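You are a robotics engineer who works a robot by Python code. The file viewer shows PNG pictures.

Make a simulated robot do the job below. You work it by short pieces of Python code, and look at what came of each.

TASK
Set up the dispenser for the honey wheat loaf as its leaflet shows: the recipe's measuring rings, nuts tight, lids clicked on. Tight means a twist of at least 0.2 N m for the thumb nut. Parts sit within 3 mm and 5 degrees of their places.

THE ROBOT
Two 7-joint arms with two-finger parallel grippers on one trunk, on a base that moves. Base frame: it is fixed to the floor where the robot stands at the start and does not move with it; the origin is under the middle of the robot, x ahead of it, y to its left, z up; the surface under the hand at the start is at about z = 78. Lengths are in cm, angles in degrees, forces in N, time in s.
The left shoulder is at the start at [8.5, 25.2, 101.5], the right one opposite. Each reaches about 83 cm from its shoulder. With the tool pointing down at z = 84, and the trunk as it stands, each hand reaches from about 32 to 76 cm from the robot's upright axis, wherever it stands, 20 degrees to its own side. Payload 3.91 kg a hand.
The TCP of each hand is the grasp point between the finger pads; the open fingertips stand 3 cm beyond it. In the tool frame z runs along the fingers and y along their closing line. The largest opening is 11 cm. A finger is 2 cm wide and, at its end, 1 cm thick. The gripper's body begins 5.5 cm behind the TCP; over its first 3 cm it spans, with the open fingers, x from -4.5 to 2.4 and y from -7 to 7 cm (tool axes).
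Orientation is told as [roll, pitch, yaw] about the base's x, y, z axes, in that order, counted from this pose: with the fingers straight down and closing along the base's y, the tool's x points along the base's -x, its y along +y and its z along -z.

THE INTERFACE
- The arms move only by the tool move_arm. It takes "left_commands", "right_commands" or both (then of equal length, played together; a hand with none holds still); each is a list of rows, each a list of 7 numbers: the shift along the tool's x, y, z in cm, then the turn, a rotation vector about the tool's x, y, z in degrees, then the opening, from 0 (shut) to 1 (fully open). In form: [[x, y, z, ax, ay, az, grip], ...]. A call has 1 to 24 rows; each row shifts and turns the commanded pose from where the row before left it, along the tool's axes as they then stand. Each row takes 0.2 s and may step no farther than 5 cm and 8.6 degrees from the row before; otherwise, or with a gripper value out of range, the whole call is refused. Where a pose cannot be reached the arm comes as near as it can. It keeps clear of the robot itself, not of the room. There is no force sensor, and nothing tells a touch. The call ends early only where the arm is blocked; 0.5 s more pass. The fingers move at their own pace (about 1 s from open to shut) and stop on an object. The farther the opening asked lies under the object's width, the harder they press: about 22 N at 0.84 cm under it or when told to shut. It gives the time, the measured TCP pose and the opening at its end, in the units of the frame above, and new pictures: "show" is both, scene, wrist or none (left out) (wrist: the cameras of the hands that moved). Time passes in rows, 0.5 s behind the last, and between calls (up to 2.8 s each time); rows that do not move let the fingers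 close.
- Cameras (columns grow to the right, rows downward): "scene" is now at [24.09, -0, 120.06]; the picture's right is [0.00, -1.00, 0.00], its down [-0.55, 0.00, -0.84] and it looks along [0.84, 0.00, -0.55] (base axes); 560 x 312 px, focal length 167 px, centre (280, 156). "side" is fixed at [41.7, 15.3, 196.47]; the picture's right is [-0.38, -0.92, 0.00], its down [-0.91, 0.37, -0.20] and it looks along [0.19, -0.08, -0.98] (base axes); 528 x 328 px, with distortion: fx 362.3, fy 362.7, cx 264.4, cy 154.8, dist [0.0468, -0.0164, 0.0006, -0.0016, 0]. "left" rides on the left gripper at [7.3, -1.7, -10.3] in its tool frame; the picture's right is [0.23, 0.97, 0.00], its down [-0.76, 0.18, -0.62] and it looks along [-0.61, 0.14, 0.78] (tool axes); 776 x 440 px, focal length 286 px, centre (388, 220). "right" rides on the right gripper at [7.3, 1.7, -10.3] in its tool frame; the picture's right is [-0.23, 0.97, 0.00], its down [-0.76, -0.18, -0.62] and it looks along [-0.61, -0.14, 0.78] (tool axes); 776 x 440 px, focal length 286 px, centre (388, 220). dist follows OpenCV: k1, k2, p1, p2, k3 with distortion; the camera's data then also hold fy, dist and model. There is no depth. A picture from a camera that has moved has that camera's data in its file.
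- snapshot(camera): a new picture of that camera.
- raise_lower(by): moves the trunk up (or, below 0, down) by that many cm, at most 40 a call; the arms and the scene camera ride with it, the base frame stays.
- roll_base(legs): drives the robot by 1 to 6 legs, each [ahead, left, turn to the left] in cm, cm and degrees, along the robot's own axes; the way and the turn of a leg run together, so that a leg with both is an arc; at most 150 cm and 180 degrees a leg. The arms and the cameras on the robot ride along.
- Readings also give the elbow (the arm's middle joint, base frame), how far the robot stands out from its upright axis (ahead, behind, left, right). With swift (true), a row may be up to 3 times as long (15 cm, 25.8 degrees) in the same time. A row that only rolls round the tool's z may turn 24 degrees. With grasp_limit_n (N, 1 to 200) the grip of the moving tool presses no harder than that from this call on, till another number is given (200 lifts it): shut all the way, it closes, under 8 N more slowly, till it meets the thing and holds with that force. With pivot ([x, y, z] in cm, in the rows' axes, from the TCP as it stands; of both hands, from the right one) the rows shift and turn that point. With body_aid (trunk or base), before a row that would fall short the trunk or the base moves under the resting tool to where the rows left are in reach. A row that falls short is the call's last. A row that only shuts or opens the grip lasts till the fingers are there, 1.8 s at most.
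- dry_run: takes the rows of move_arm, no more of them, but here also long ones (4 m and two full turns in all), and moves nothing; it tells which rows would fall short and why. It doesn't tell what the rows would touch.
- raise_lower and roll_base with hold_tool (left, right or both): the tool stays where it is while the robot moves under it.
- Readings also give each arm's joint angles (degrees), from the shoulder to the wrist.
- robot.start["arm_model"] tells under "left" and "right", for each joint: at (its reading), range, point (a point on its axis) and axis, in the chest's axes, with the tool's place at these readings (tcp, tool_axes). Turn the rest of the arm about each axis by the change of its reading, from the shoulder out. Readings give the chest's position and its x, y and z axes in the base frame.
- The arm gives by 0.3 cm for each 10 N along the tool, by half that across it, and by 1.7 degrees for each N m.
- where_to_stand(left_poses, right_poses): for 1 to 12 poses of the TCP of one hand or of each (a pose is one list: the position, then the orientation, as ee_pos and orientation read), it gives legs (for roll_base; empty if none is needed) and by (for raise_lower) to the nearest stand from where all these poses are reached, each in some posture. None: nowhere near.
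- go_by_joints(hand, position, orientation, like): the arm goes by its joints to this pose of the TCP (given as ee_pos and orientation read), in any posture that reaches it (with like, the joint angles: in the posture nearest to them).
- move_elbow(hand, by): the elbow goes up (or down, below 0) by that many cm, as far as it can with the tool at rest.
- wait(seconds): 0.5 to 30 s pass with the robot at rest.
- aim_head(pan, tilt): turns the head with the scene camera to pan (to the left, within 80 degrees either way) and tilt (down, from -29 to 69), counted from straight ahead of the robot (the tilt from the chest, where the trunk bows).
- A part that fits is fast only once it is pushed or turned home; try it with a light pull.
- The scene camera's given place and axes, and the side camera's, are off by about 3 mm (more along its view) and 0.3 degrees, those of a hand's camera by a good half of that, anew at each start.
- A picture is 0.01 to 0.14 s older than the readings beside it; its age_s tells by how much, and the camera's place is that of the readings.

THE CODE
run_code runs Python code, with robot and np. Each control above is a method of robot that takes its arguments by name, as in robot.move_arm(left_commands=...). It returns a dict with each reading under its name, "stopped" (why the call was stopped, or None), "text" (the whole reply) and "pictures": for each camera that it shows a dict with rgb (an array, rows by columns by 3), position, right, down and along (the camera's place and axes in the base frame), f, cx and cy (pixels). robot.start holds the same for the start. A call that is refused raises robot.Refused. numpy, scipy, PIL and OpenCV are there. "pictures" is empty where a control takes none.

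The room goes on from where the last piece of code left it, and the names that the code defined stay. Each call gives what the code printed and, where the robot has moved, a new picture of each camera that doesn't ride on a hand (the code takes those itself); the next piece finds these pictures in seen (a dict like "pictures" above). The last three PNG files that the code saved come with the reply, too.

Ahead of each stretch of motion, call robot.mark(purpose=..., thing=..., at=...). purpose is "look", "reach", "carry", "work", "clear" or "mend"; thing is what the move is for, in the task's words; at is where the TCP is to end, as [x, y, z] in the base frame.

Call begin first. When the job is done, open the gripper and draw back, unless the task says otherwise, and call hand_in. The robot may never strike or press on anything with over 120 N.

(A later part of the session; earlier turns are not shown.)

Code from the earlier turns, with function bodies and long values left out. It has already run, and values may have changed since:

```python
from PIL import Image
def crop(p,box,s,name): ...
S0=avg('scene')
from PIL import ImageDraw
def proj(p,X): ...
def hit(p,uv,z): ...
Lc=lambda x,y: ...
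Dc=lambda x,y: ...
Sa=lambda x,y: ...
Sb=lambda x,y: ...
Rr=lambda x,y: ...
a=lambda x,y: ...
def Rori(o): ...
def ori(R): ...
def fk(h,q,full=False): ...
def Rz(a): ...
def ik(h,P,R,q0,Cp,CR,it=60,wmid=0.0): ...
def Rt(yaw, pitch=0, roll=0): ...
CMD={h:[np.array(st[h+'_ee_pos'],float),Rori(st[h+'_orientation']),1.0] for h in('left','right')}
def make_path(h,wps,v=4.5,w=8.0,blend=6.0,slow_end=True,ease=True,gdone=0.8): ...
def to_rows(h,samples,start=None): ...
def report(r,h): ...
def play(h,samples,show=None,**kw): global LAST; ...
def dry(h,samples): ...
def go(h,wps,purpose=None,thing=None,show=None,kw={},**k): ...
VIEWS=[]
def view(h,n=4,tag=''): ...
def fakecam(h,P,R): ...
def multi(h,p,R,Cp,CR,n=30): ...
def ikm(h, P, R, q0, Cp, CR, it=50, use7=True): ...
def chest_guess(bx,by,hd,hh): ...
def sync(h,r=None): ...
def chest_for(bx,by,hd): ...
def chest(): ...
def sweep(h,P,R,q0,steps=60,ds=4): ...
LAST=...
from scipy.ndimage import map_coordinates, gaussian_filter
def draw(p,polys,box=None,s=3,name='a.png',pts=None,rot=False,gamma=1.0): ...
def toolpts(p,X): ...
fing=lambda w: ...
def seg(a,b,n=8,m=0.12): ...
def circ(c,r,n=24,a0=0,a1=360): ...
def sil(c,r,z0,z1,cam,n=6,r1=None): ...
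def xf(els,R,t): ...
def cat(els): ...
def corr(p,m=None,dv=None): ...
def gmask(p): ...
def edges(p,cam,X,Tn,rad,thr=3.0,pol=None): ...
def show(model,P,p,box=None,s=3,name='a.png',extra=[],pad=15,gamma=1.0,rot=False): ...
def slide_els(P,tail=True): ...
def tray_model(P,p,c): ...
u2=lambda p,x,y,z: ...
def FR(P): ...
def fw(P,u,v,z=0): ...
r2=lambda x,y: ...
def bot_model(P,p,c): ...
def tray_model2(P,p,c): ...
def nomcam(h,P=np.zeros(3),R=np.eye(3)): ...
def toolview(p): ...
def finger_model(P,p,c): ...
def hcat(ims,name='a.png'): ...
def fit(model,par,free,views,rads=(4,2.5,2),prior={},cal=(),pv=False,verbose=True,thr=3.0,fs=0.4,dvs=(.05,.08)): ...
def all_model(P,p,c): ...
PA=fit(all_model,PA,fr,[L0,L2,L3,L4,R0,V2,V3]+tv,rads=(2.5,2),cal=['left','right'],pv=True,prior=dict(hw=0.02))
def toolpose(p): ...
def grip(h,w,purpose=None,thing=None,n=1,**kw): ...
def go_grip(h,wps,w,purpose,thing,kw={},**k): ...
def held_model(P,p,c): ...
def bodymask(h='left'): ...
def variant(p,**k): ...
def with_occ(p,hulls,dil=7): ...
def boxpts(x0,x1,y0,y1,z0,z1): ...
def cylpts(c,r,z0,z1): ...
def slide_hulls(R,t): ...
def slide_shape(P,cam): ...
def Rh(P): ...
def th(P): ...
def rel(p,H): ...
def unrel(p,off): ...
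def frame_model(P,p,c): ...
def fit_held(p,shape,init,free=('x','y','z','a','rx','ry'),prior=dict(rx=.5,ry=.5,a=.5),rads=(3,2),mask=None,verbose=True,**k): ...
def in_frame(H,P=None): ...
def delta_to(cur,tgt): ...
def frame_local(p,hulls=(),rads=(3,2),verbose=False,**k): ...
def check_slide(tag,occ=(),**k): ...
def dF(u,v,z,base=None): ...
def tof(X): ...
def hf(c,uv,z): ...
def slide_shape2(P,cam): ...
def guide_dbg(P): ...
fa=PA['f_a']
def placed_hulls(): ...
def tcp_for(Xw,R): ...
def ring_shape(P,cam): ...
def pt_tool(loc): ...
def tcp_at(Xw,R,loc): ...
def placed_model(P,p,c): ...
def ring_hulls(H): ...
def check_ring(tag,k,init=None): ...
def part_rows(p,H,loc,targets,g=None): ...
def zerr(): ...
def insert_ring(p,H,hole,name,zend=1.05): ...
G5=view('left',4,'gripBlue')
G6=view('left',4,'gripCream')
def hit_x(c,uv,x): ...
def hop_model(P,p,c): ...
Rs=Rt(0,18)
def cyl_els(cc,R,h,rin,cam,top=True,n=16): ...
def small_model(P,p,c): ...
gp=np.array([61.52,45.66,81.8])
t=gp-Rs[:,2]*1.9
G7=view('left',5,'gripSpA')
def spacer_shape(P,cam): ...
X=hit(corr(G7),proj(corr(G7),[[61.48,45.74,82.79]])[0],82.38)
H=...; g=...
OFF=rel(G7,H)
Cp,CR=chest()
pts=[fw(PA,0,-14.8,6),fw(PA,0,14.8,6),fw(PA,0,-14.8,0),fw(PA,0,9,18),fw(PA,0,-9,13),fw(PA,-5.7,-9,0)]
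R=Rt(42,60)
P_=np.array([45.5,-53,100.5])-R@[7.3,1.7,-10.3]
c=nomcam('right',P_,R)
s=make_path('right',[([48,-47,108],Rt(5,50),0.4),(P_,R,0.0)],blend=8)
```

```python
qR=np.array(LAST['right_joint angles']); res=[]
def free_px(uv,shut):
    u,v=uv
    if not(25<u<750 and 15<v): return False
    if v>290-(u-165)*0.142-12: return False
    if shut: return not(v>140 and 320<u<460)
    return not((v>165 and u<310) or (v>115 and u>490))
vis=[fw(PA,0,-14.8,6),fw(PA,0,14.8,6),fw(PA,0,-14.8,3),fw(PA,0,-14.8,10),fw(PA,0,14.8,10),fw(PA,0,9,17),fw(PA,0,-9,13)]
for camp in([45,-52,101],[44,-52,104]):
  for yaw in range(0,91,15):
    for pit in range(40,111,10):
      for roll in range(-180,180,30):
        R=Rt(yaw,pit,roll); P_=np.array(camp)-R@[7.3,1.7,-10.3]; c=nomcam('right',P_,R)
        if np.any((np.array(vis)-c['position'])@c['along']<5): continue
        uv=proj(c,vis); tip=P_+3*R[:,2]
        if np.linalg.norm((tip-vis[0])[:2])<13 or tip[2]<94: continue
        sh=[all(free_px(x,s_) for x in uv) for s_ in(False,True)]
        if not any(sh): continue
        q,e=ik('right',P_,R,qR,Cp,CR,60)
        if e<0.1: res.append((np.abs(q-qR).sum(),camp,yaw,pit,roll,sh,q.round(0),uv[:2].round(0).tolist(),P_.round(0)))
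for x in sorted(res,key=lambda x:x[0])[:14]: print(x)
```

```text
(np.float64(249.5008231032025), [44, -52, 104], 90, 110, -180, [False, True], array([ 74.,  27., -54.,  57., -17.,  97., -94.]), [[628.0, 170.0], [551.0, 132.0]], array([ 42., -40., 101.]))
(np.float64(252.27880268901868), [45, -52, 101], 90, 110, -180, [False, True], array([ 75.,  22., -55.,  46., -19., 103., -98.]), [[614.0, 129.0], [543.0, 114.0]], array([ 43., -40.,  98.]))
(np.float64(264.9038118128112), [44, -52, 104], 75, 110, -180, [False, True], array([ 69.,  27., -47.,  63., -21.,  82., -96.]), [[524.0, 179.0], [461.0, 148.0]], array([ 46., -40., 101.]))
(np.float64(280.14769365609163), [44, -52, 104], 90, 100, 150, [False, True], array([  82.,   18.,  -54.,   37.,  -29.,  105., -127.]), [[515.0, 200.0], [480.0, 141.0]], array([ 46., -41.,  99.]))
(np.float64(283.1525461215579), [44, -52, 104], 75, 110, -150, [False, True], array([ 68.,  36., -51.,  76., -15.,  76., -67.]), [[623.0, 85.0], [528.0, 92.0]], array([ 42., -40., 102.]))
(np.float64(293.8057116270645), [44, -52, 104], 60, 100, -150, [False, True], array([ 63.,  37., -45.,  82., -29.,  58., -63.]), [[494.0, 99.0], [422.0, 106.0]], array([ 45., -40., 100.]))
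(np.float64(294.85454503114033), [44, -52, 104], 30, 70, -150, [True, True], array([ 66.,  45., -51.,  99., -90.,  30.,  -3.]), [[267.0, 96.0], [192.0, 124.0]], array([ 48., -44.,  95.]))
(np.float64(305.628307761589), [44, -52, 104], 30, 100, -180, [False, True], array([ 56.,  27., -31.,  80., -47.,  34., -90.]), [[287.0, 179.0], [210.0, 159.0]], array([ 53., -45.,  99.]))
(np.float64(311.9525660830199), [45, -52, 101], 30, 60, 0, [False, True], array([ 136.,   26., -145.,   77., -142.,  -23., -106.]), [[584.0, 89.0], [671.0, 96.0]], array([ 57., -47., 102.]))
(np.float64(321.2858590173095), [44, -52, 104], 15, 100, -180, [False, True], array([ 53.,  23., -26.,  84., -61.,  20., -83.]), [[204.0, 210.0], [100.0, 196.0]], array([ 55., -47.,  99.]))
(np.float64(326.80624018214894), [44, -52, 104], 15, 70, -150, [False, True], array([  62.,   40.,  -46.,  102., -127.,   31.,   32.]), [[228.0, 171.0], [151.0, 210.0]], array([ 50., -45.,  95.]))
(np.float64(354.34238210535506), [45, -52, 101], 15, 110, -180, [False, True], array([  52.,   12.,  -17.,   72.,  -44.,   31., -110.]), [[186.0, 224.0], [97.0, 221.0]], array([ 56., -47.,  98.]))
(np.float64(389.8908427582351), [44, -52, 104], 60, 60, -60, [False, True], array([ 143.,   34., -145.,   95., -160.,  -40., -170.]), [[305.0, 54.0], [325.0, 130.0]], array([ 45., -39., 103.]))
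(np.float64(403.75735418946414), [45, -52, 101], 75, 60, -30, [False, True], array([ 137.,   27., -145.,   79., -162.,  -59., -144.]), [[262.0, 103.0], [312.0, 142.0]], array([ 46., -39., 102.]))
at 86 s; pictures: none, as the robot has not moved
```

```python
R=Rt(66,98,180); P_=np.array([45,-52.5,103])-R@[7.3,1.7,-10.3]; c=nomcam('right',P_,R); print(P_,np.linalg.norm((P_+3*R[:,2]-pts[0])[:2]),proj(c,vis).round(0).tolist())
qg,e=ik('right',P_,R,[69,27,-47,63,-21,82,-96],Cp,CR,150); print(qg,e); ok=e<0.1
for t in np.linspace(0,1,9):
    p_,r_,pts_,_=fk('right',qR+(qg-qR)*t,True); W=Cp+CR@p_; tip=W+3*(CR@r_)[:,2]; cam=W+CR@r_@[8.5,1.7,-11.5]
    print(W.round(0),tip.round(0),cam.round(0),(Cp+CR@pts_[3]).round(0)); ok&=min(tip[2],cam[2])>95.5 or tip[1]<-40
print(ok)
if ok:
    robot.mark(purpose='look',thing='studs of the dispenser',at=P_.round(1).tolist())
    r=robot.go_by_joints(hand='right',position=P_.tolist(),orientation=ori(R).tolist(),like=qg.tolist()); LAST=r
    CMD['right'][0]=P_.copy();CMD['right'][1]=R; report(r,'right'); report(r,'left')
    RS0=view('right',6,'side0'); Image.fromarray(RS0['rgb']).resize((1552,880),Image.BICUBIC).save('a.png')
```

```text
[ 48.01 -41.56  97.2 ] 12.214902558117236 [[449.0, 113.0], [395.0, 88.0], [453.0, 147.0], [443.0, 60.0], [390.0, 62.0], [384.0, 5.0], [419.0, 23.0]]
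[ 71.18  29.62 -49.75  61.68 -28.69  72.98 -96.91] 0.007340793579199391
[ 38. -42. 116.] [ 40. -43. 114.] [ 28. -33. 120.] [ 10. -59. 122.]
[ 39. -41. 112.] [ 40. -41. 109.] [ 30. -33. 120.] [ 11. -59. 119.]
[ 40. -39. 109.] [ 41. -38. 106.] [ 32. -34. 120.] [ 12. -59. 116.]
[ 41. -37. 107.] [ 41. -36. 104.] [ 34. -35. 119.] [ 13. -58. 113.]
[ 42. -36. 105.] [ 42. -34. 103.] [ 37. -37. 119.] [ 13. -57. 110.]
[ 43. -35. 104.] [ 43. -33. 102.] [ 40. -40. 117.] [ 13. -57. 107.]
[ 45. -36. 102.] [ 45. -33. 101.] [ 42. -44. 114.] [ 12. -56. 104.]
[ 46. -38. 100.] [ 47. -35. 100.] [ 44. -49. 110.] [ 11. -54. 101.]
[ 48. -42.  97.] [ 49. -39.  98.] [ 44. -54. 104.] [ 10. -53.  99.]
True
t=89.2 right pos [ 47.97 -41.56  97.19] ori [-180.0, 81.9, 65.9] w 11.0 | err [-0.04  0.   -0.01] [ 0.09 -0.04 -0.1 ] | q [70.8, 29.6, -50.1, 61.3, -28.4, 72.9, -97.5] stopped None
t=89.2 left pos [60.91 45.75 83.47] ori [0.3, -18.0, -0.4] w 1.89 | err [-0.02  0.09 -0.14] [ 0.29 -0.   -0.31] | q [97.9, 102.8, -108.2, 88.0, 90.2, -40.0, 12.8] stopped None
at 89 s; pictures: scene, side, a.png
```

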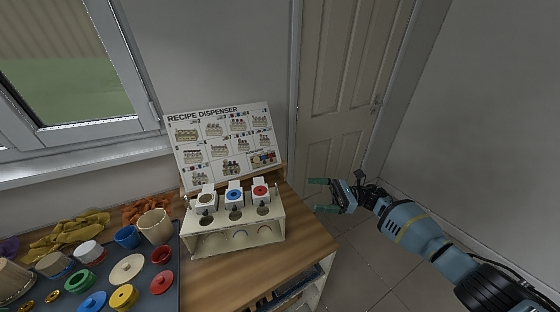

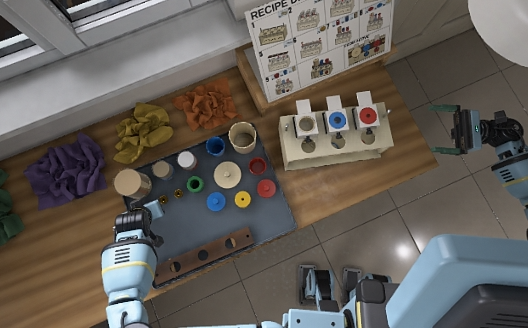

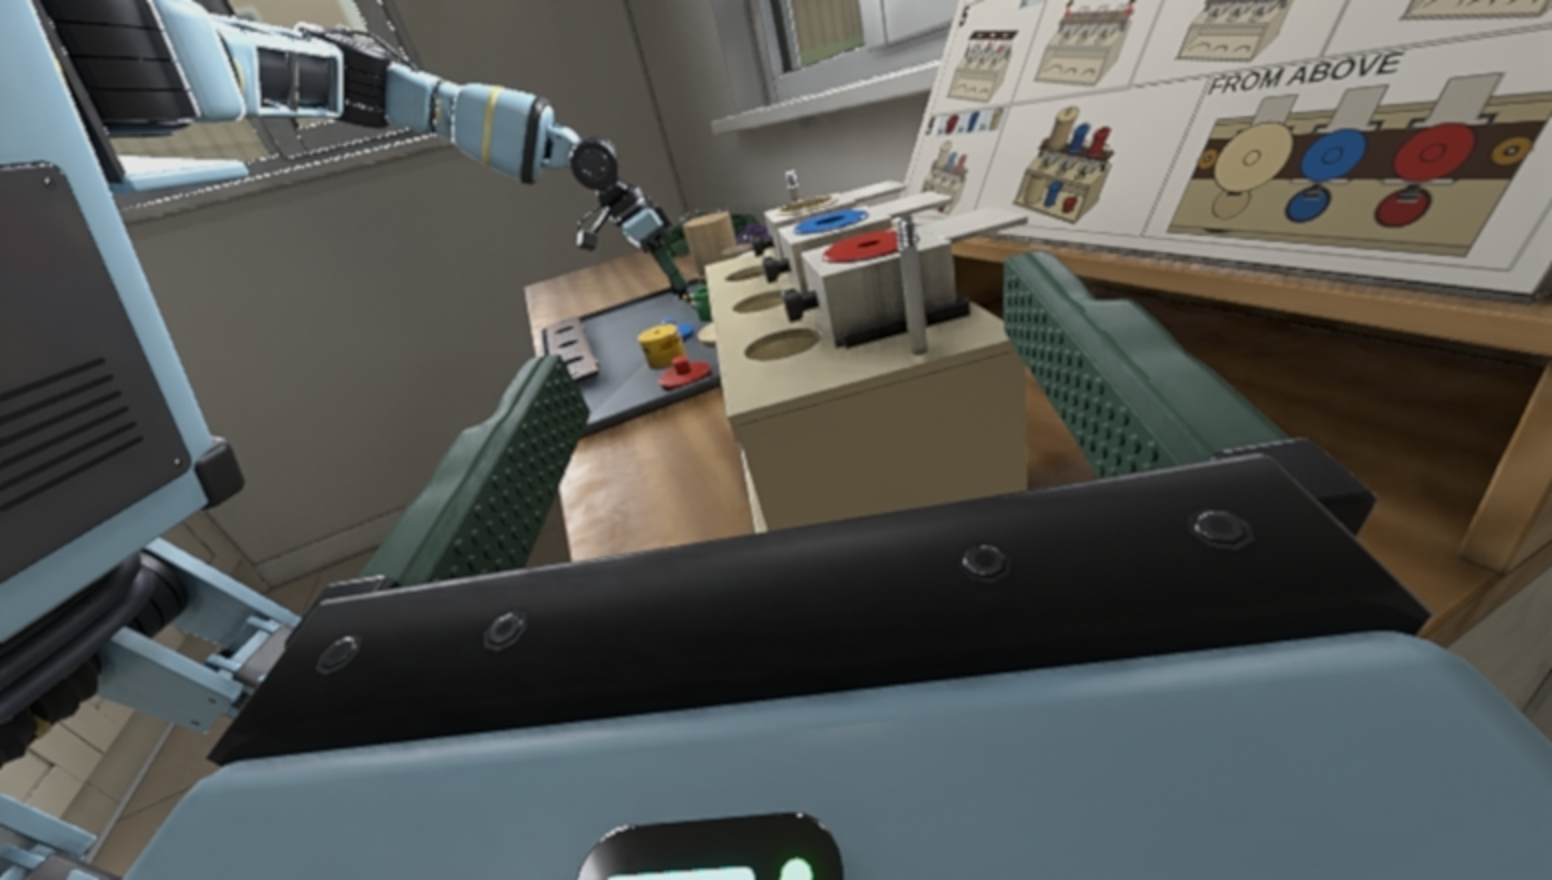

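```python
def side_model(P,p,c):
    R,t=FR(PA); cam=R.T@(c['position']-t); hl,uf,ub=PA['d_hl'],PA['d_f'],PA['d_b']; e=[]
    e+=[seg([uf,-hl,0],[uf,hl,0],24,0.03),seg([uf,-hl,0],[ub,-hl,0],16,0.05),seg([ub,-hl,0],[ub,-12.5,0],4)]
    for v in(-9,0,9):
        cc=np.array([PA['h_u'],v,0]); a=np.degrees(np.arctan2(*(cam-cc)[1::-1])); e+=[circ(cc,PA['h_r'],10,a-80,a+80)]
    if p.get('studs',True):
        e+=sil([P['u2'],-PA['st_v']],P['st_r'],0.3,4.6,cam,10)+sil([P['u1'],PA['st_v']],P['st_r'],4.6,5.8,cam,4)
        for uu,v in((P['u2'],-PA['st_v']),(P['u1'],PA['st_v'])):
            a=np.degrees(np.arctan2(v-cam[1],uu-cam[0])); e+=[circ([uu,v,P['st_h']],P['st_r']-0.03,4,a-30,a+30)]
    return xf(e,R,t)
PSd=fit(side_model,dict(u1=0,u2=0,st_r=0.37,st_h=6.0),['u1','u2','st_r','st_h'],[RS0],rads=(4,2,1.5),pv=True,dvs=(.12,.15),prior=dict(u1=.08,u2=.08))
show(side_model,PSd,RS0,(340,75,530,215),8,'a.png',extra=[b for b in []])
```

```text
u1=-0.04(0.07) u2=0.01(0.04) st_r=0.39(0.01) st_h=6.22(0.04)
  res [('side0', 99, 0.14)]
  dv [[-0.11, 0.06, 0.05, -0.07, 0.08, 0.03]]
at 89 s; pictures: a.png
```

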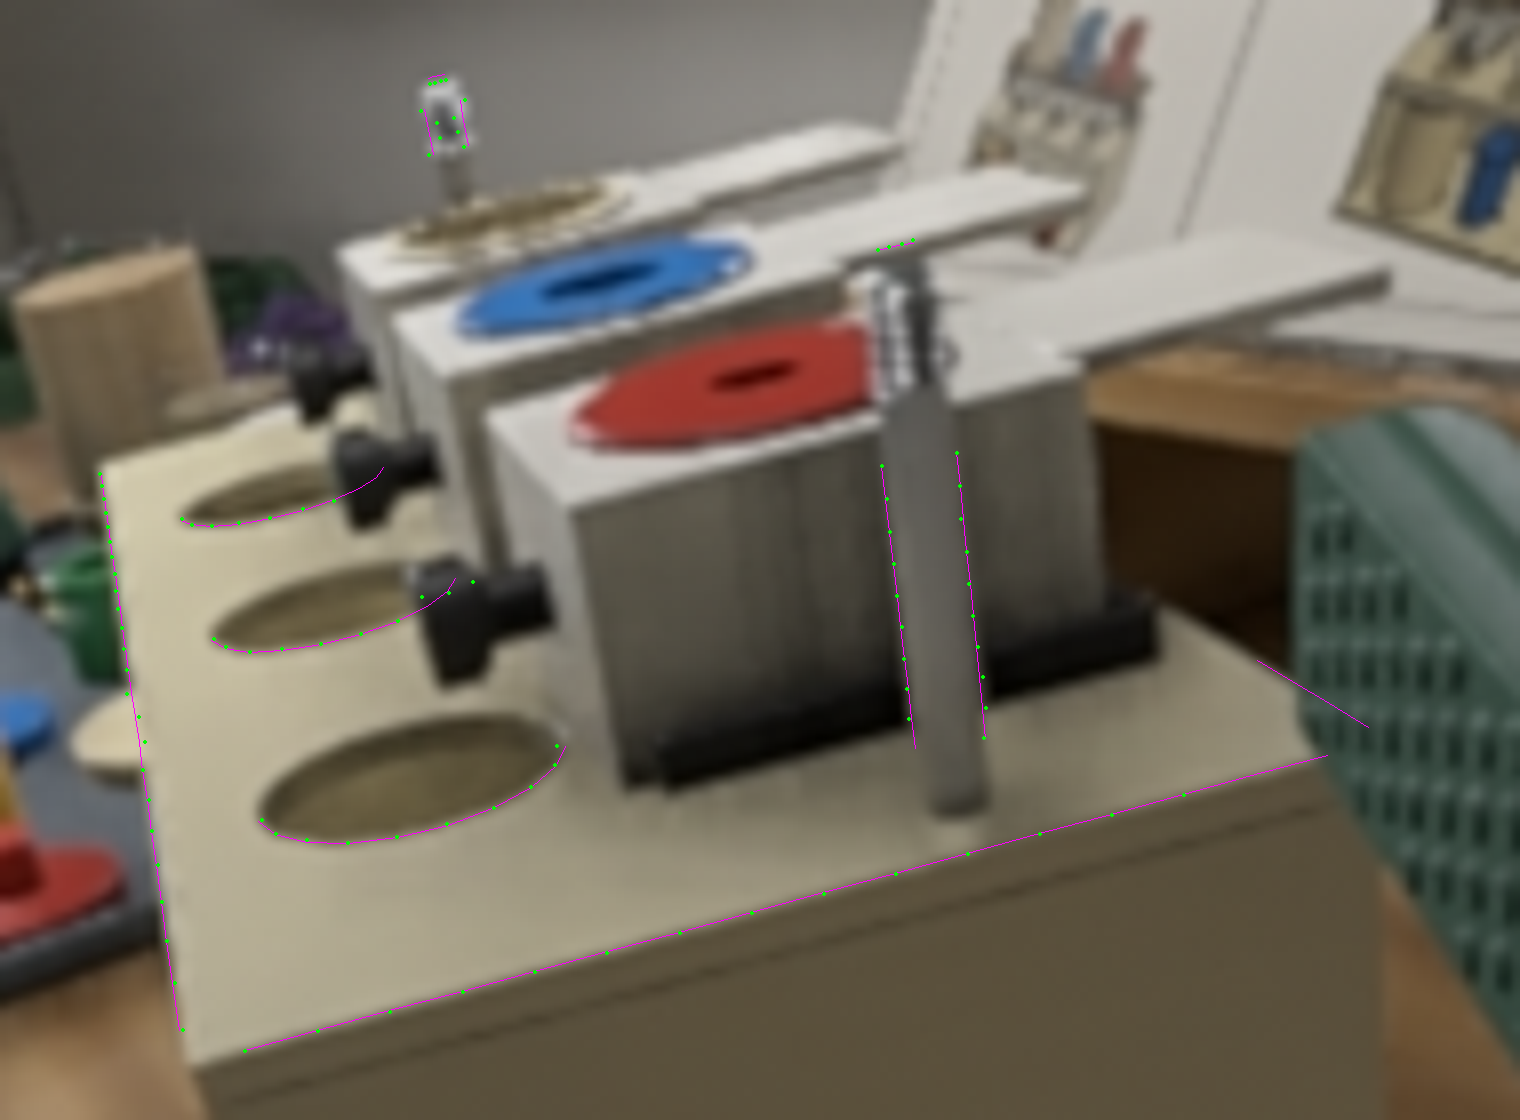

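```python
PA['st_h']=6.05
Rp=Rt(fa+0.3,18); hov=tcp_at(fw(PA,0,-14.8,6.55),Rp,[0,0,-4.08])
wps=[(CMD['left'][0]+[-1.5,0,7.5],None,None),(fw(PA,-8,22,13),Rt(-8,18),None),(hov+Rz(fa)@[-1,2.5,2.0],Rp,None),(hov,Rp,None)]
s=make_path('left',wps,v=[3.5,4.8,4.8,1.8],blend=[4,12,2.5]); r=dry('left',s); assert 'every row' in r['text']
robot.mark(purpose='carry',thing='spacer',at=hov.round(1).tolist()); play('left',s)
def sp_hulls(H): return [cylpts([0,0],1.0,-4.1,0)@Rh(H).T+th(H)]
def side_view(tag,hulls=(),n=5,studs=False):
    q=view('right',n,tag); q['studs']=studs; q['dv']=RS0['dv'].copy(); with_occ(q,hulls); fit(side_model,PSd,[],[q],rads=(2,1.5),pv=True,dvs=(.12,.15),verbose=False); return q
def both_model(P,p,c):
    R=Rh(P); cam=R.T@(c['position']-th(P))
    if p['hand']=='left': return xf(spacer_shape(P,cam),R,th(P))
    a=np.degrees(np.arctan2(cam[1],cam[0]))
    return xf(sil([0,0],P['spR'],-P['sph']+0.1,-2.4,cam,10)+[circ([0,0,-P['sph']],P['spR'],10,a-65,a+65)],R,th(P))
def check_spacer(tag):
    p=view('left',5,tag); H0=unrel(p,OFF)
    frame_local(p,placed_hulls()+sp_hulls(H0),guides=(),studs=(1,-1),back=False,verbose=True)
    q=side_view(tag+'R',sp_hulls(H0)); H0=unrel(p,OFF)
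    g=variant(p,mask=bodymask()); q2=variant(q); q2.pop('mask')
    H=fit(both_model,{**PA,**H0},['x','y','z','rx','ry'],[g,q2],rads=(3,2,1.5),prior=dict(rx=.4,ry=.4,x=.3,y=.3,z=.3))
    print('OFF-based bottom',tof(th(H0)+Rh(H0)@[0,0,-4.08]),'fit bottom',tof(th(H)+Rh(H)@[0,0,-4.08]),in_frame(H)[1],'rel',rel(p,H)[0])
    st_=[np.array([fw(PA,0,v,0),fw(PA,0,v,6.05)]) for v in(14.8,-14.8)]
    uv=proj(corr(q),th(H))[0]; bx=(int(uv[0]-45),max(0,int(uv[1]-25)),int(uv[0]+45),max(0,int(uv[1]-25))+120)
    hcat([show(both_model,H,g,(300,40,480,250),4,None,extra=st_,gamma=0.7),show(both_model,H,q2,bx,7,None,extra=st_,gamma=0.7)]); return p,H
p,H=check_spacer('hovSp2')
```

```text
21 rows; every row is in reach
t=93.9 left pos [ 57.3  -30.37 103.19] ori [0.1, -18.0, -14.2] w 1.89 | err [-0.04  0.04 -0.1 ] [ 0.09 -0.02 -0.2 ] | q [112.2, 7.2, -82.8, 70.6, 69.8, -92.1, 74.4] stopped None

  res [('hovSp2', 46, 0.17)]
  dv [[0.02, -0.04, -0.08, 0.04, 0.04, 0.04]]
x=57.90(0.03) y=-30.42(0.01) z=102.21(0.02) rx=0.06(0.26) ry=-0.32(0.29)
  res [('hovSp2', 51, 0.43), ('hovSp2R', 30, 0.94)]
OFF-based bottom [ -0.23 -14.67   6.43] fit bottom [ -0.36 -14.69   6.55] [ 0.06 -0.32  0.47] rel [-0.43  0.01  1.15]
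at 94 s; pictures: scene, side, a.png
```

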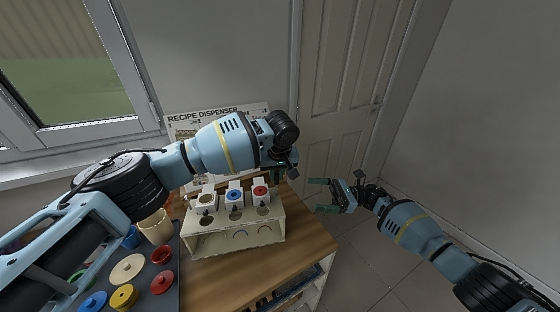

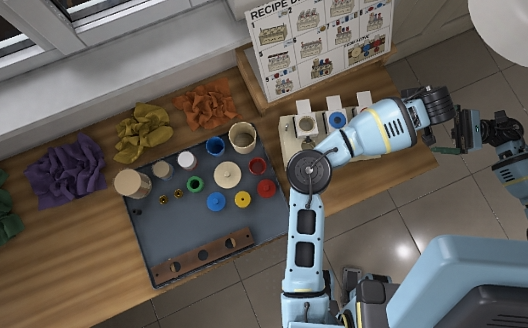

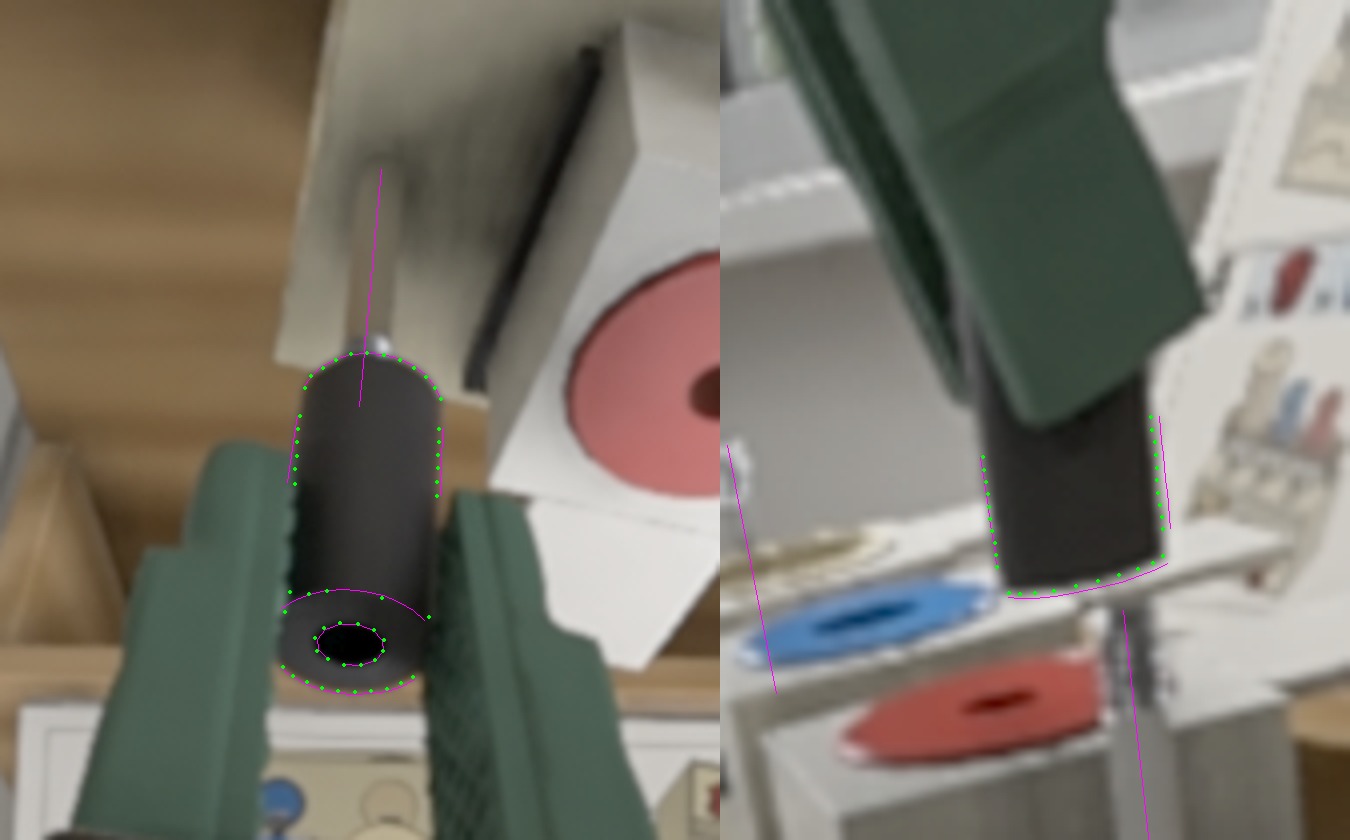

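```python
def both_model(P,p,c):
    R=Rh(P); cam=R.T@(c['position']-th(P))
    if p['hand']=='left': return xf(spacer_shape(P,cam),R,th(P))
    a=np.degrees(np.arctan2(cam[1],cam[0]))
    return xf(sil([0,0],P['R2'],-P['sph']+0.1,-2.4,cam,10)+[circ([0,0,-P['sph']+P['dh']],P['R2'],10,a-65,a+65)],R,th(P))
PA.update(R2=0.94,dh=0.05)
def fit_spacer(p,q):
    H0=unrel(p,OFF); g=variant(p,mask=bodymask()); q2=variant(q); q2.pop('mask')
    H=fit(both_model,{**PA,**H0},['x','y','z','rx','ry','R2','spR','sph','dh'],[g,q2],rads=(3,2,1.5),prior=dict(rx=.4,ry=.4,x=.3,y=.3,z=.3,R2=.05,spR=.05,sph=.1,dh=.03))
    print('fit bottom',tof(th(H)+Rh(H)@[0,0,-H['sph']]),in_frame(H)[1],'rel',rel(p,H)[0]); return H,g,q2
H,g,q2=fit_spacer(p,VIEWS[-1]); print(VIEWS[-1]['dv'])
```

```text
x=57.86(0.02) y=-30.42(0.01) z=102.23(0.02) rx=0.16(0.24) ry=-0.12(0.33) R2=0.95(0.01) spR=0.96(0.01) sph=4.09(0.03) dh=0.05(0.02)
  res [('hovSp2', 51, 0.13), ('hovSp2R', 30, 0.07)]
fit bottom [ -0.4  -14.7    6.56] [ 0.16 -0.12  0.47] rel [-0.4  -0.01  1.12]
[-0.12  0.06  0.02 -0.12  0.03  0.07]
at 94 s; pictures: none, as the robot has not moved
```

```python
OFF=rel(p,H); PA.update(spR=0.96,R2=0.95)
A=part_rows(p,H,[0,0,-4.08],[([-0.12,-14.77,6.42],(0,0)),([0,-14.8,6.25],(0,0))])
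robot.mark(purpose='carry',thing='spacer',at=A[-1][0].round(1).tolist()); play('left',A)
def check_spacer(tag):
    p=view('left',5,tag); H0=unrel(p,OFF)
    frame_local(p,placed_hulls()+sp_hulls(H0),guides=(),studs=(1,-1),back=False,verbose=True)
    q=side_view(tag+'R',sp_hulls(H0)); H,g,q2=fit_spacer(p,q)
    st_=[np.array([fw(PA,0,v,0),fw(PA,0,v,6.05)]) for v in(14.8,-14.8)]
    uv=proj(corr(q),th(H))[0]; bx=(int(uv[0]-45),max(0,int(uv[1]-25)),int(uv[0]+45),max(0,int(uv[1]-25))+120)
    hcat([show(both_model,H,g,(300,40,480,250),3,None,extra=st_,gamma=0.7),show(both_model,H,q2,bx,5.25,None,extra=st_,gamma=0.7)]); return p,H
p,H=check_spacer('hovSp2b')
```

```text
t=94.6 left pos [ 57.6  -30.61 102.86] ori [0.1, -17.9, -14.2] w 1.89 | err [-0.12 -0.02 -0.11] [ 0.24 -0.08 -0.2 ] | q [112.0, 6.6, -82.9, 69.1, 69.6, -91.5, 73.4] stopped None

  res [('hovSp2b', 40, 0.17)]
  dv [[0.1, 0.01, -0.08, 0.02, 0.05, 0.05]]
x=58.25(0.02) y=-30.71(0.01) z=101.93(0.02) rx=0.37(0.23) ry=-0.09(0.32) R2=0.95(0.01) spR=0.96(0.01) sph=4.09(0.03) dh=0.05(0.02)
  res [('hovSp2b', 52, 0.12), ('hovSp2bR', 29, 0.07)]
fit bottom [  0.04 -14.86   6.25] [ 0.37 -0.09  0.42] rel [-0.39 -0.02  1.1 ]
at 95 s; pictures: scene, side, a.png
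```

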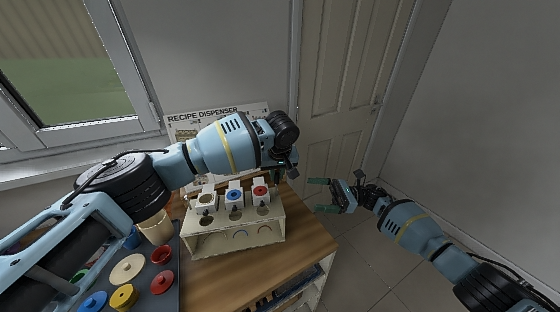

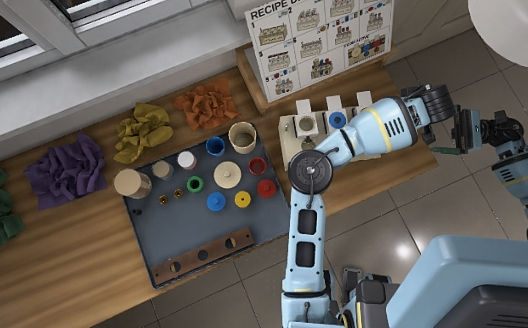

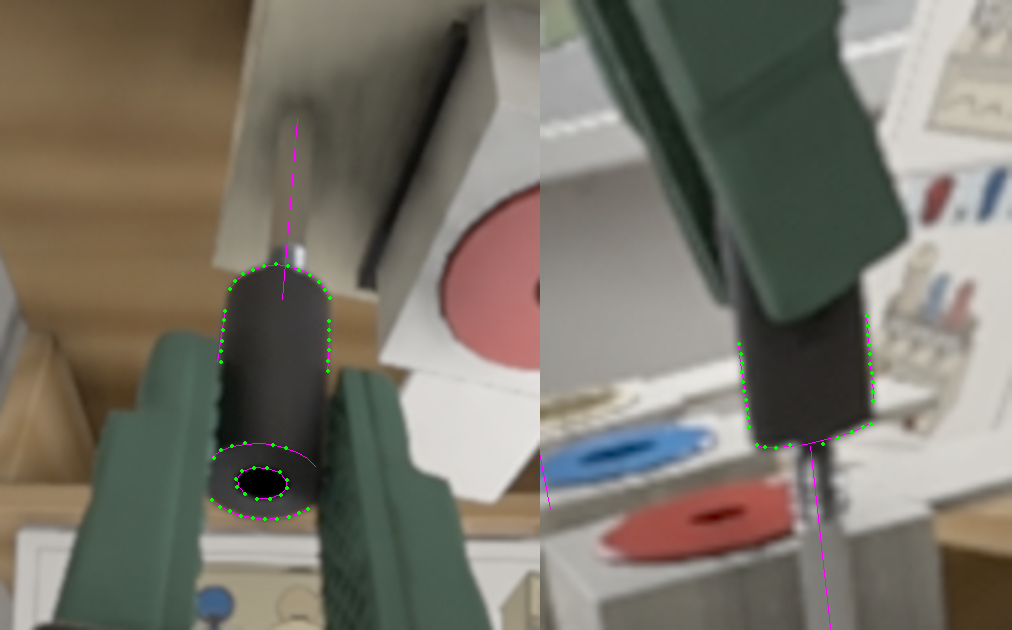

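```python
def put_spacer(p,H,v):
    A=part_rows(p,H,[0,0,-4.08],[([0,v,6.12],(0,0)),([0,v,5.9],(0,0)),([0,v,5.6],(0,0))])
    B=part_rows(p,H,[0,0,-4.08],[([0,v,z],(0,0)) for z in(4.9,3.6,2.2,1.0,0.3,0.03)])
    robot.mark(purpose='carry',thing='spacer',at=B[-1][0].round(1).tolist()); z0=zerr(); play('left',A)
    if zerr()-z0<0.25 and zerr()<0.22: play('left',B); return True
    return False
ok=put_spacer(p,H,-14.8); print(ok)
a=view('left',3,'x'); b=view('right',3,'xr')
hcat([draw(a,[],(280,40,520,260),3,None,gamma=0.7),draw(b,[],(380,50,520,215),4,None,gamma=0.7)])
```

```text
t=95.5 left pos [ 57.66 -30.46 102.18] ori [-0.3, -17.8, -14.3] w 1.89 | err [-0.05  0.04 -0.12] [ 0.23 -0.07 -0.43] | q [111.1, 7.2, -82.9, 70.0, 69.1, -90.8, 73.9] stopped None
t=97.1 left pos [ 57.51 -30.34  96.65] ori [-0.3, -17.9, -14.3] w 1.89 | err [-0.2   0.16 -0.08] [ 0.21 -0.16 -0.43] | q [106.6, 7.4, -85.9, 69.9, 66.2, -86.1, 75.1] stopped None
True
at 97 s; pictures: scene, side, a.png
```

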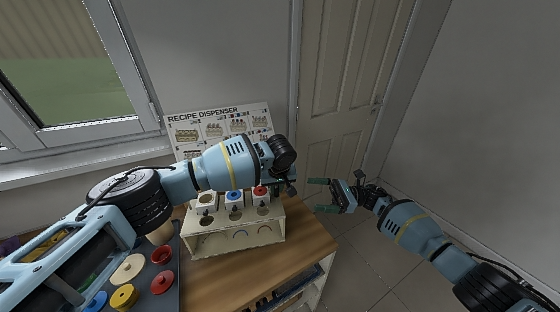

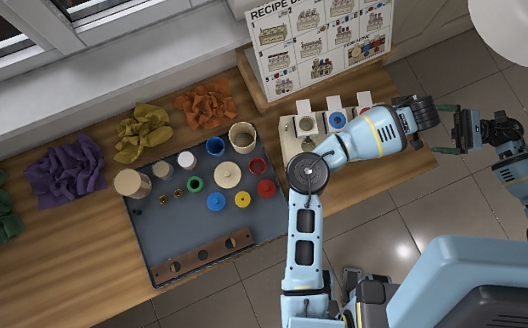

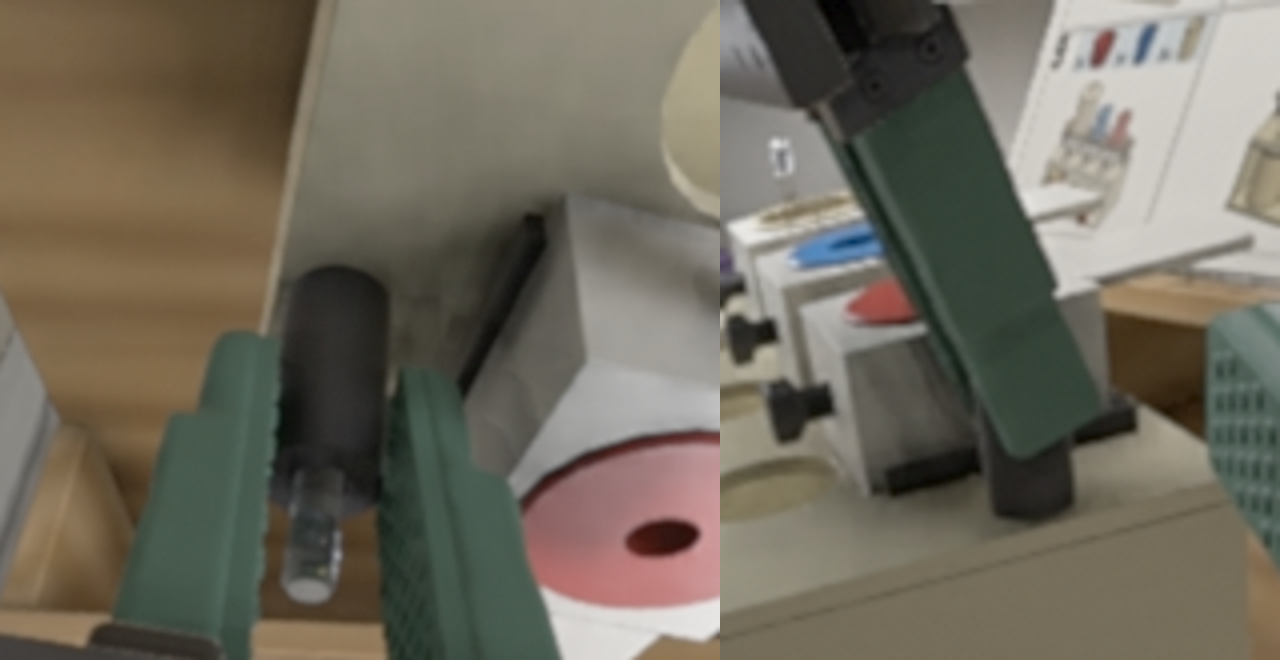

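```python
grip('left',2.55,'clear','spacer')
gp=np.array([61.58,49.83,81.8]); t=gp-Rs[:,2]*1.9; pre=t-Rs[:,2]*4.0
wps=[(dF(-0.8,0,6.3),None,None),(fw(PA,-5,18,11.5),Rt(-8,18),2.9/11),(pre-Rs[:,2]*4+[0,-1,0],Rs,None),(pre,None,None),(t,None,None)]
r=go_grip('left',wps,0.8,'reach','spacer',v=[3.2,4.8,4.8,3,1.8],blend=[2,12,3,0])
G8=view('left',5,'gripSpB')
H0=unrel(G8,OFF)
H,g=fit_held(G8,spacer_shape,H0,free=('x','y','rx','ry'),prior=dict(rx=.4,ry=.3),rads=(5,3,2)); print(rel(G8,H)[0],toolpose(G8)[0],toolpose(G7)[0])
show(held_model,H,g,name='a.png',pad=40,gamma=0.6)
```

```text
t=97.7 left pos [ 57.5  -30.34  96.69] ori [-0.3, -17.8, -14.3] w 2.62 | err [-0.21  0.16 -0.04] [ 0.23 -0.07 -0.43] | q [106.6, 7.4, -85.8, 69.9, 66.2, -86.1, 75.1] stopped None
t=103.0 left pos [61.09 49.85 83.6 ] ori [-0.1, -17.9, -0.3] w 2.88 | err [ 0.1   0.02 -0.01] [-0.09  0.1  -0.33] | q [99.4, 102.5, -110.1, 79.7, 100.2, -40.0, -0.1] stopped None
t=103.6 left pos [61.08 49.85 83.55] ori [-0.1, -17.9, -0.3] w 1.9 | err [ 0.09  0.02 -0.06] [-0.09  0.1  -0.33] | q [99.3, 102.5, -110.2, 79.6, 100.3, -39.9, -0.1] stopped None
x=61.62(0.01) y=49.80(0.01) rx=0.04(0.23) ry=-0.24(0.23)
  res [('gripSpB', 55, 0.22)]
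[-0.14 -0.02  1.03] [61.18 49.82 83.51] [60.85 45.73 83.46]
at 104 s; pictures: scene, side, a.png
```

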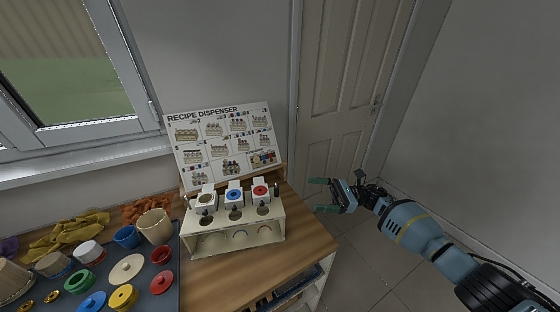

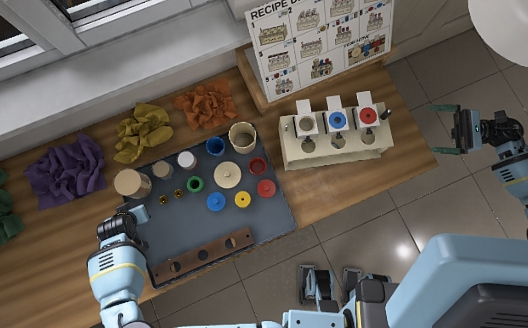

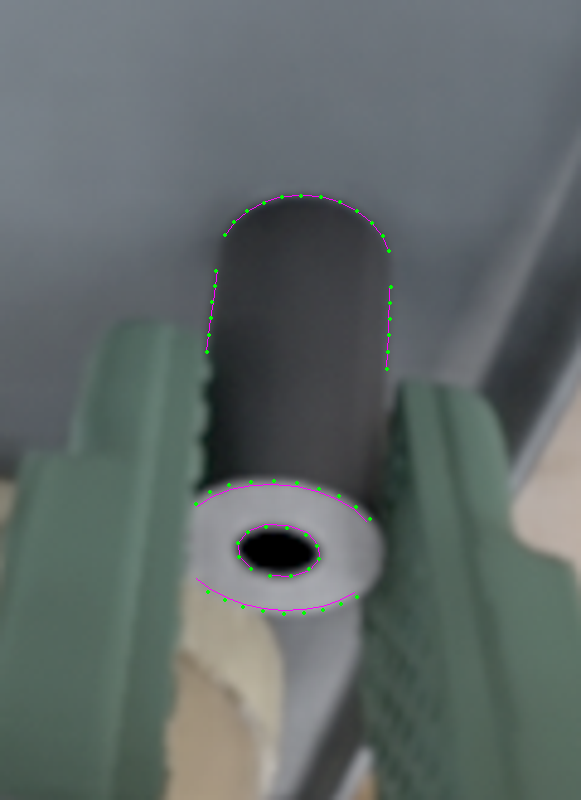

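```python
OFF=rel(G8,H)
hov=tcp_at(fw(PA,0.05,14.8,6.45),Rp,[0,0,-4.08])
wps=[(CMD['left'][0]+[-1.5,0,8],None,None),(fw(PA,-5,30,12),Rt(-8,18),None),(hov+Rz(fa)@[-0.5,2.0,2.0],Rp,None),(hov,Rp,None)]
r=go('left',wps,'carry','spacer',v=[3.5,4.8,4.8,1.6],blend=[4,10,2.2])
p,H=check_spacer('hovSp1')
```

```text
t=107.5 left pos [ 65.13  -1.62 102.96] ori [-0.1, -18.1, -14.5] w 1.9 | err [ 0.    0.2  -0.09] [-0.12 -0.07 -0.56] | q [109.4, 54.7, -79.6, 103.8, 74.1, -89.0, 60.3] stopped None

  res [('hovSp1', 21, 0.12)]
  dv [[-0.01, -0.02, -0.01, 0.01, 0.0, -0.0]]
x=65.55(0.03) y=-1.82(0.01) z=101.91(0.02) rx=-0.06(0.27) ry=-0.20(0.34) R2=0.91(0.02) spR=0.98(0.01) sph=4.06(0.03) dh=0.04(0.03)
  res [('hovSp1', 52, 0.31), ('hovSp1R', 30, 0.09)]
fit bottom [ 0.   14.9   6.28] [-0.06 -0.2   0.24] rel [-0.09 -0.04  0.97]
at 107 s; pictures: scene, side, a.png
```

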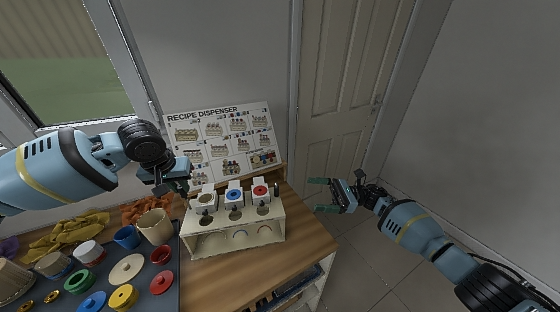

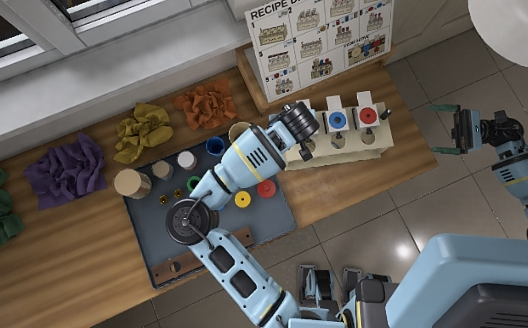

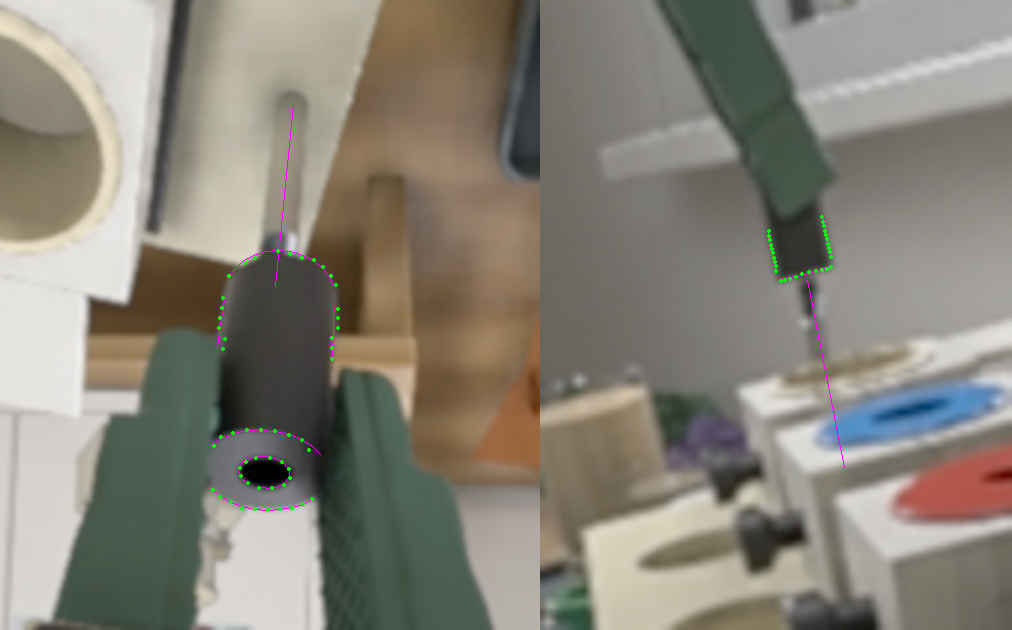

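```python
q=VIEWS[-1]; c=corr(q)
def across(p,A,B,zs,half=7):
    """grey profiles across a vertical line A-B (frame coords), offsets in cm"""
    c=corr(p); out=[]
    P0=fw(PA,*A); d=P0-c['position']; n=np.cross(d,[0,0,1]); n/=np.linalg.norm(n)
    xs=np.linspace(-half/5,half/5,57)
    for z in zs:
        X=fw(PA,A[0],A[1],z)+xs[:,None]*n; uv=proj(c,X)-0.5
        out.append(map_coordinates(p['rgb'].astype(float).mean(2),[uv[:,1],uv[:,0]],order=3))
    return xs,np.array(out),Rz(PA['f_a']).T@n
xs,pr,n=across(q,(0,14.8,0),None,np.linspace(3.8,8,85)); print(n)
im=Image.fromarray(np.clip(pr[::-1]*1.3,0,255).astype(np.uint8)).resize((570,850),Image.BICUBIC).convert('RGB'); d=ImageDraw.Draw(im); d.line([285,0,285,850],fill=(255,0,255))
xs,pr2,n=across(RS0,(0,14.8,0),None,np.linspace(3.8,8,85))
im2=Image.fromarray(np.clip(pr2[::-1]*1.3,0,255).astype(np.uint8)).resize((570,850),Image.BICUBIC).convert('RGB'); d=ImageDraw.Draw(im2); d.line([285,0,285,850],fill=(255,0,255))
hcat([im,im2])
```

```text
[ 0.99 -0.14  0.  ]
at 107 s; pictures: a.png
```

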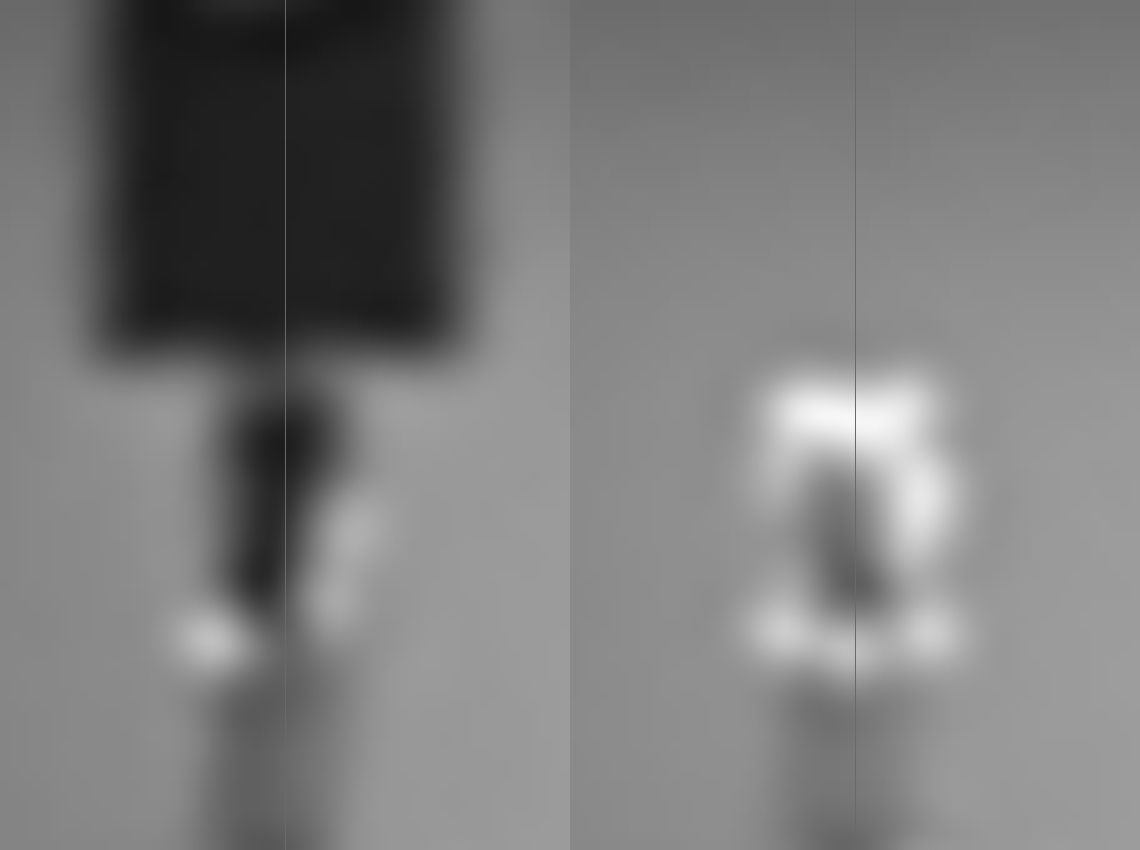

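```python
ok=put_spacer(p,H,14.8); print(ok)
a=view('left',3,'x'); b=view('right',3,'xr')
hcat([draw(a,[],(280,40,520,260),3,None,gamma=0.7),draw(b,[],(340,20,480,185),4,None,gamma=0.7)])
```

```text
t=108.5 left pos [ 65.04  -1.94 102.35] ori [0.0, -17.6, -14.3] w 1.9 | err [-0.08 -0.01 -0.04] [-0.01  0.21 -0.33] | q [108.9, 54.2, -79.7, 103.4, 74.0, -88.9, 60.4] stopped None
t=110.2 left pos [65.19 -1.85 96.69] ori [-0.1, -17.6, -14.3] w 1.9 | err [ 0.07  0.08 -0.13] [-0.11  0.23 -0.36] | q [103.4, 54.6, -82.6, 103.4, 69.3, -82.6, 61.6] stopped None
True
at 110 s; pictures: scene, side, a.png
```

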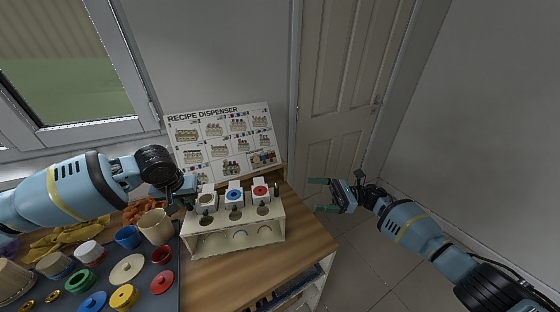

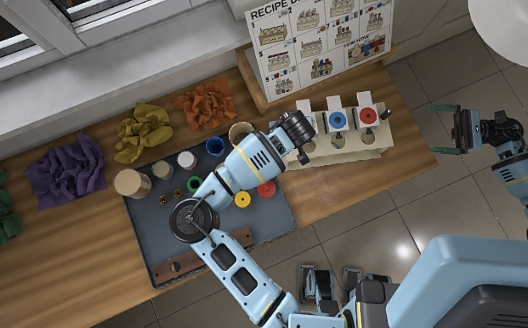

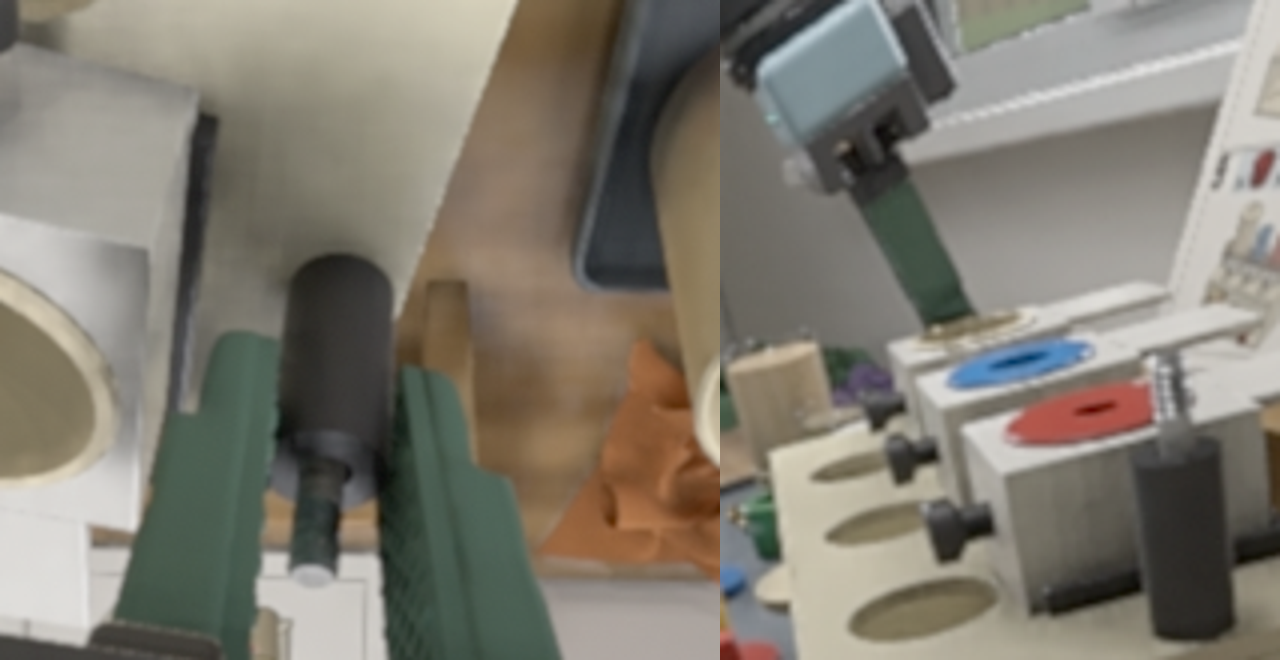

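```python
def plate_lines(P,z,th_=0.6):
    R=Rz(P['p_a']); t=np.array([P['p_x'],P['p_y'],z]); w,l=P['p_hw'],P['p_hl']
    rect=np.array([[-w,-l,0],[w,-l,0],[w,l,0],[-w,l,0],[-w,-l,0]]); dense=lambda r:np.concatenate([np.linspace(r[i],r[i+1],20) for i in range(4)])
    return [dense(rect)@R.T+t,dense(rect-[0,0,th_])@R.T+t]+[circ([0,v,0],r,30,0,359.9)[0]@R.T+t for v,r in((-14.8,0.42),(14.8,0.42),(-9,1.6),(0,1.6),(9,1.6))]
a=draw(corr(G5),plate_lines(PA,80.0),(420,0,640,220),4,None,gamma=0.6)
b=draw(corr(G6),plate_lines(PA,80.0),(520,30,776,250),4,None,gamma=0.6)
hcat([a,b]); draw(corr(RS0),plate_lines(PA,80.0),(255,145,325,200),14,'b.png',gamma=0.8); crop(S0,(20,245,205,292),9,'c.png')
```

```text
at 110 s; pictures: a.png, b.png, c.png
```

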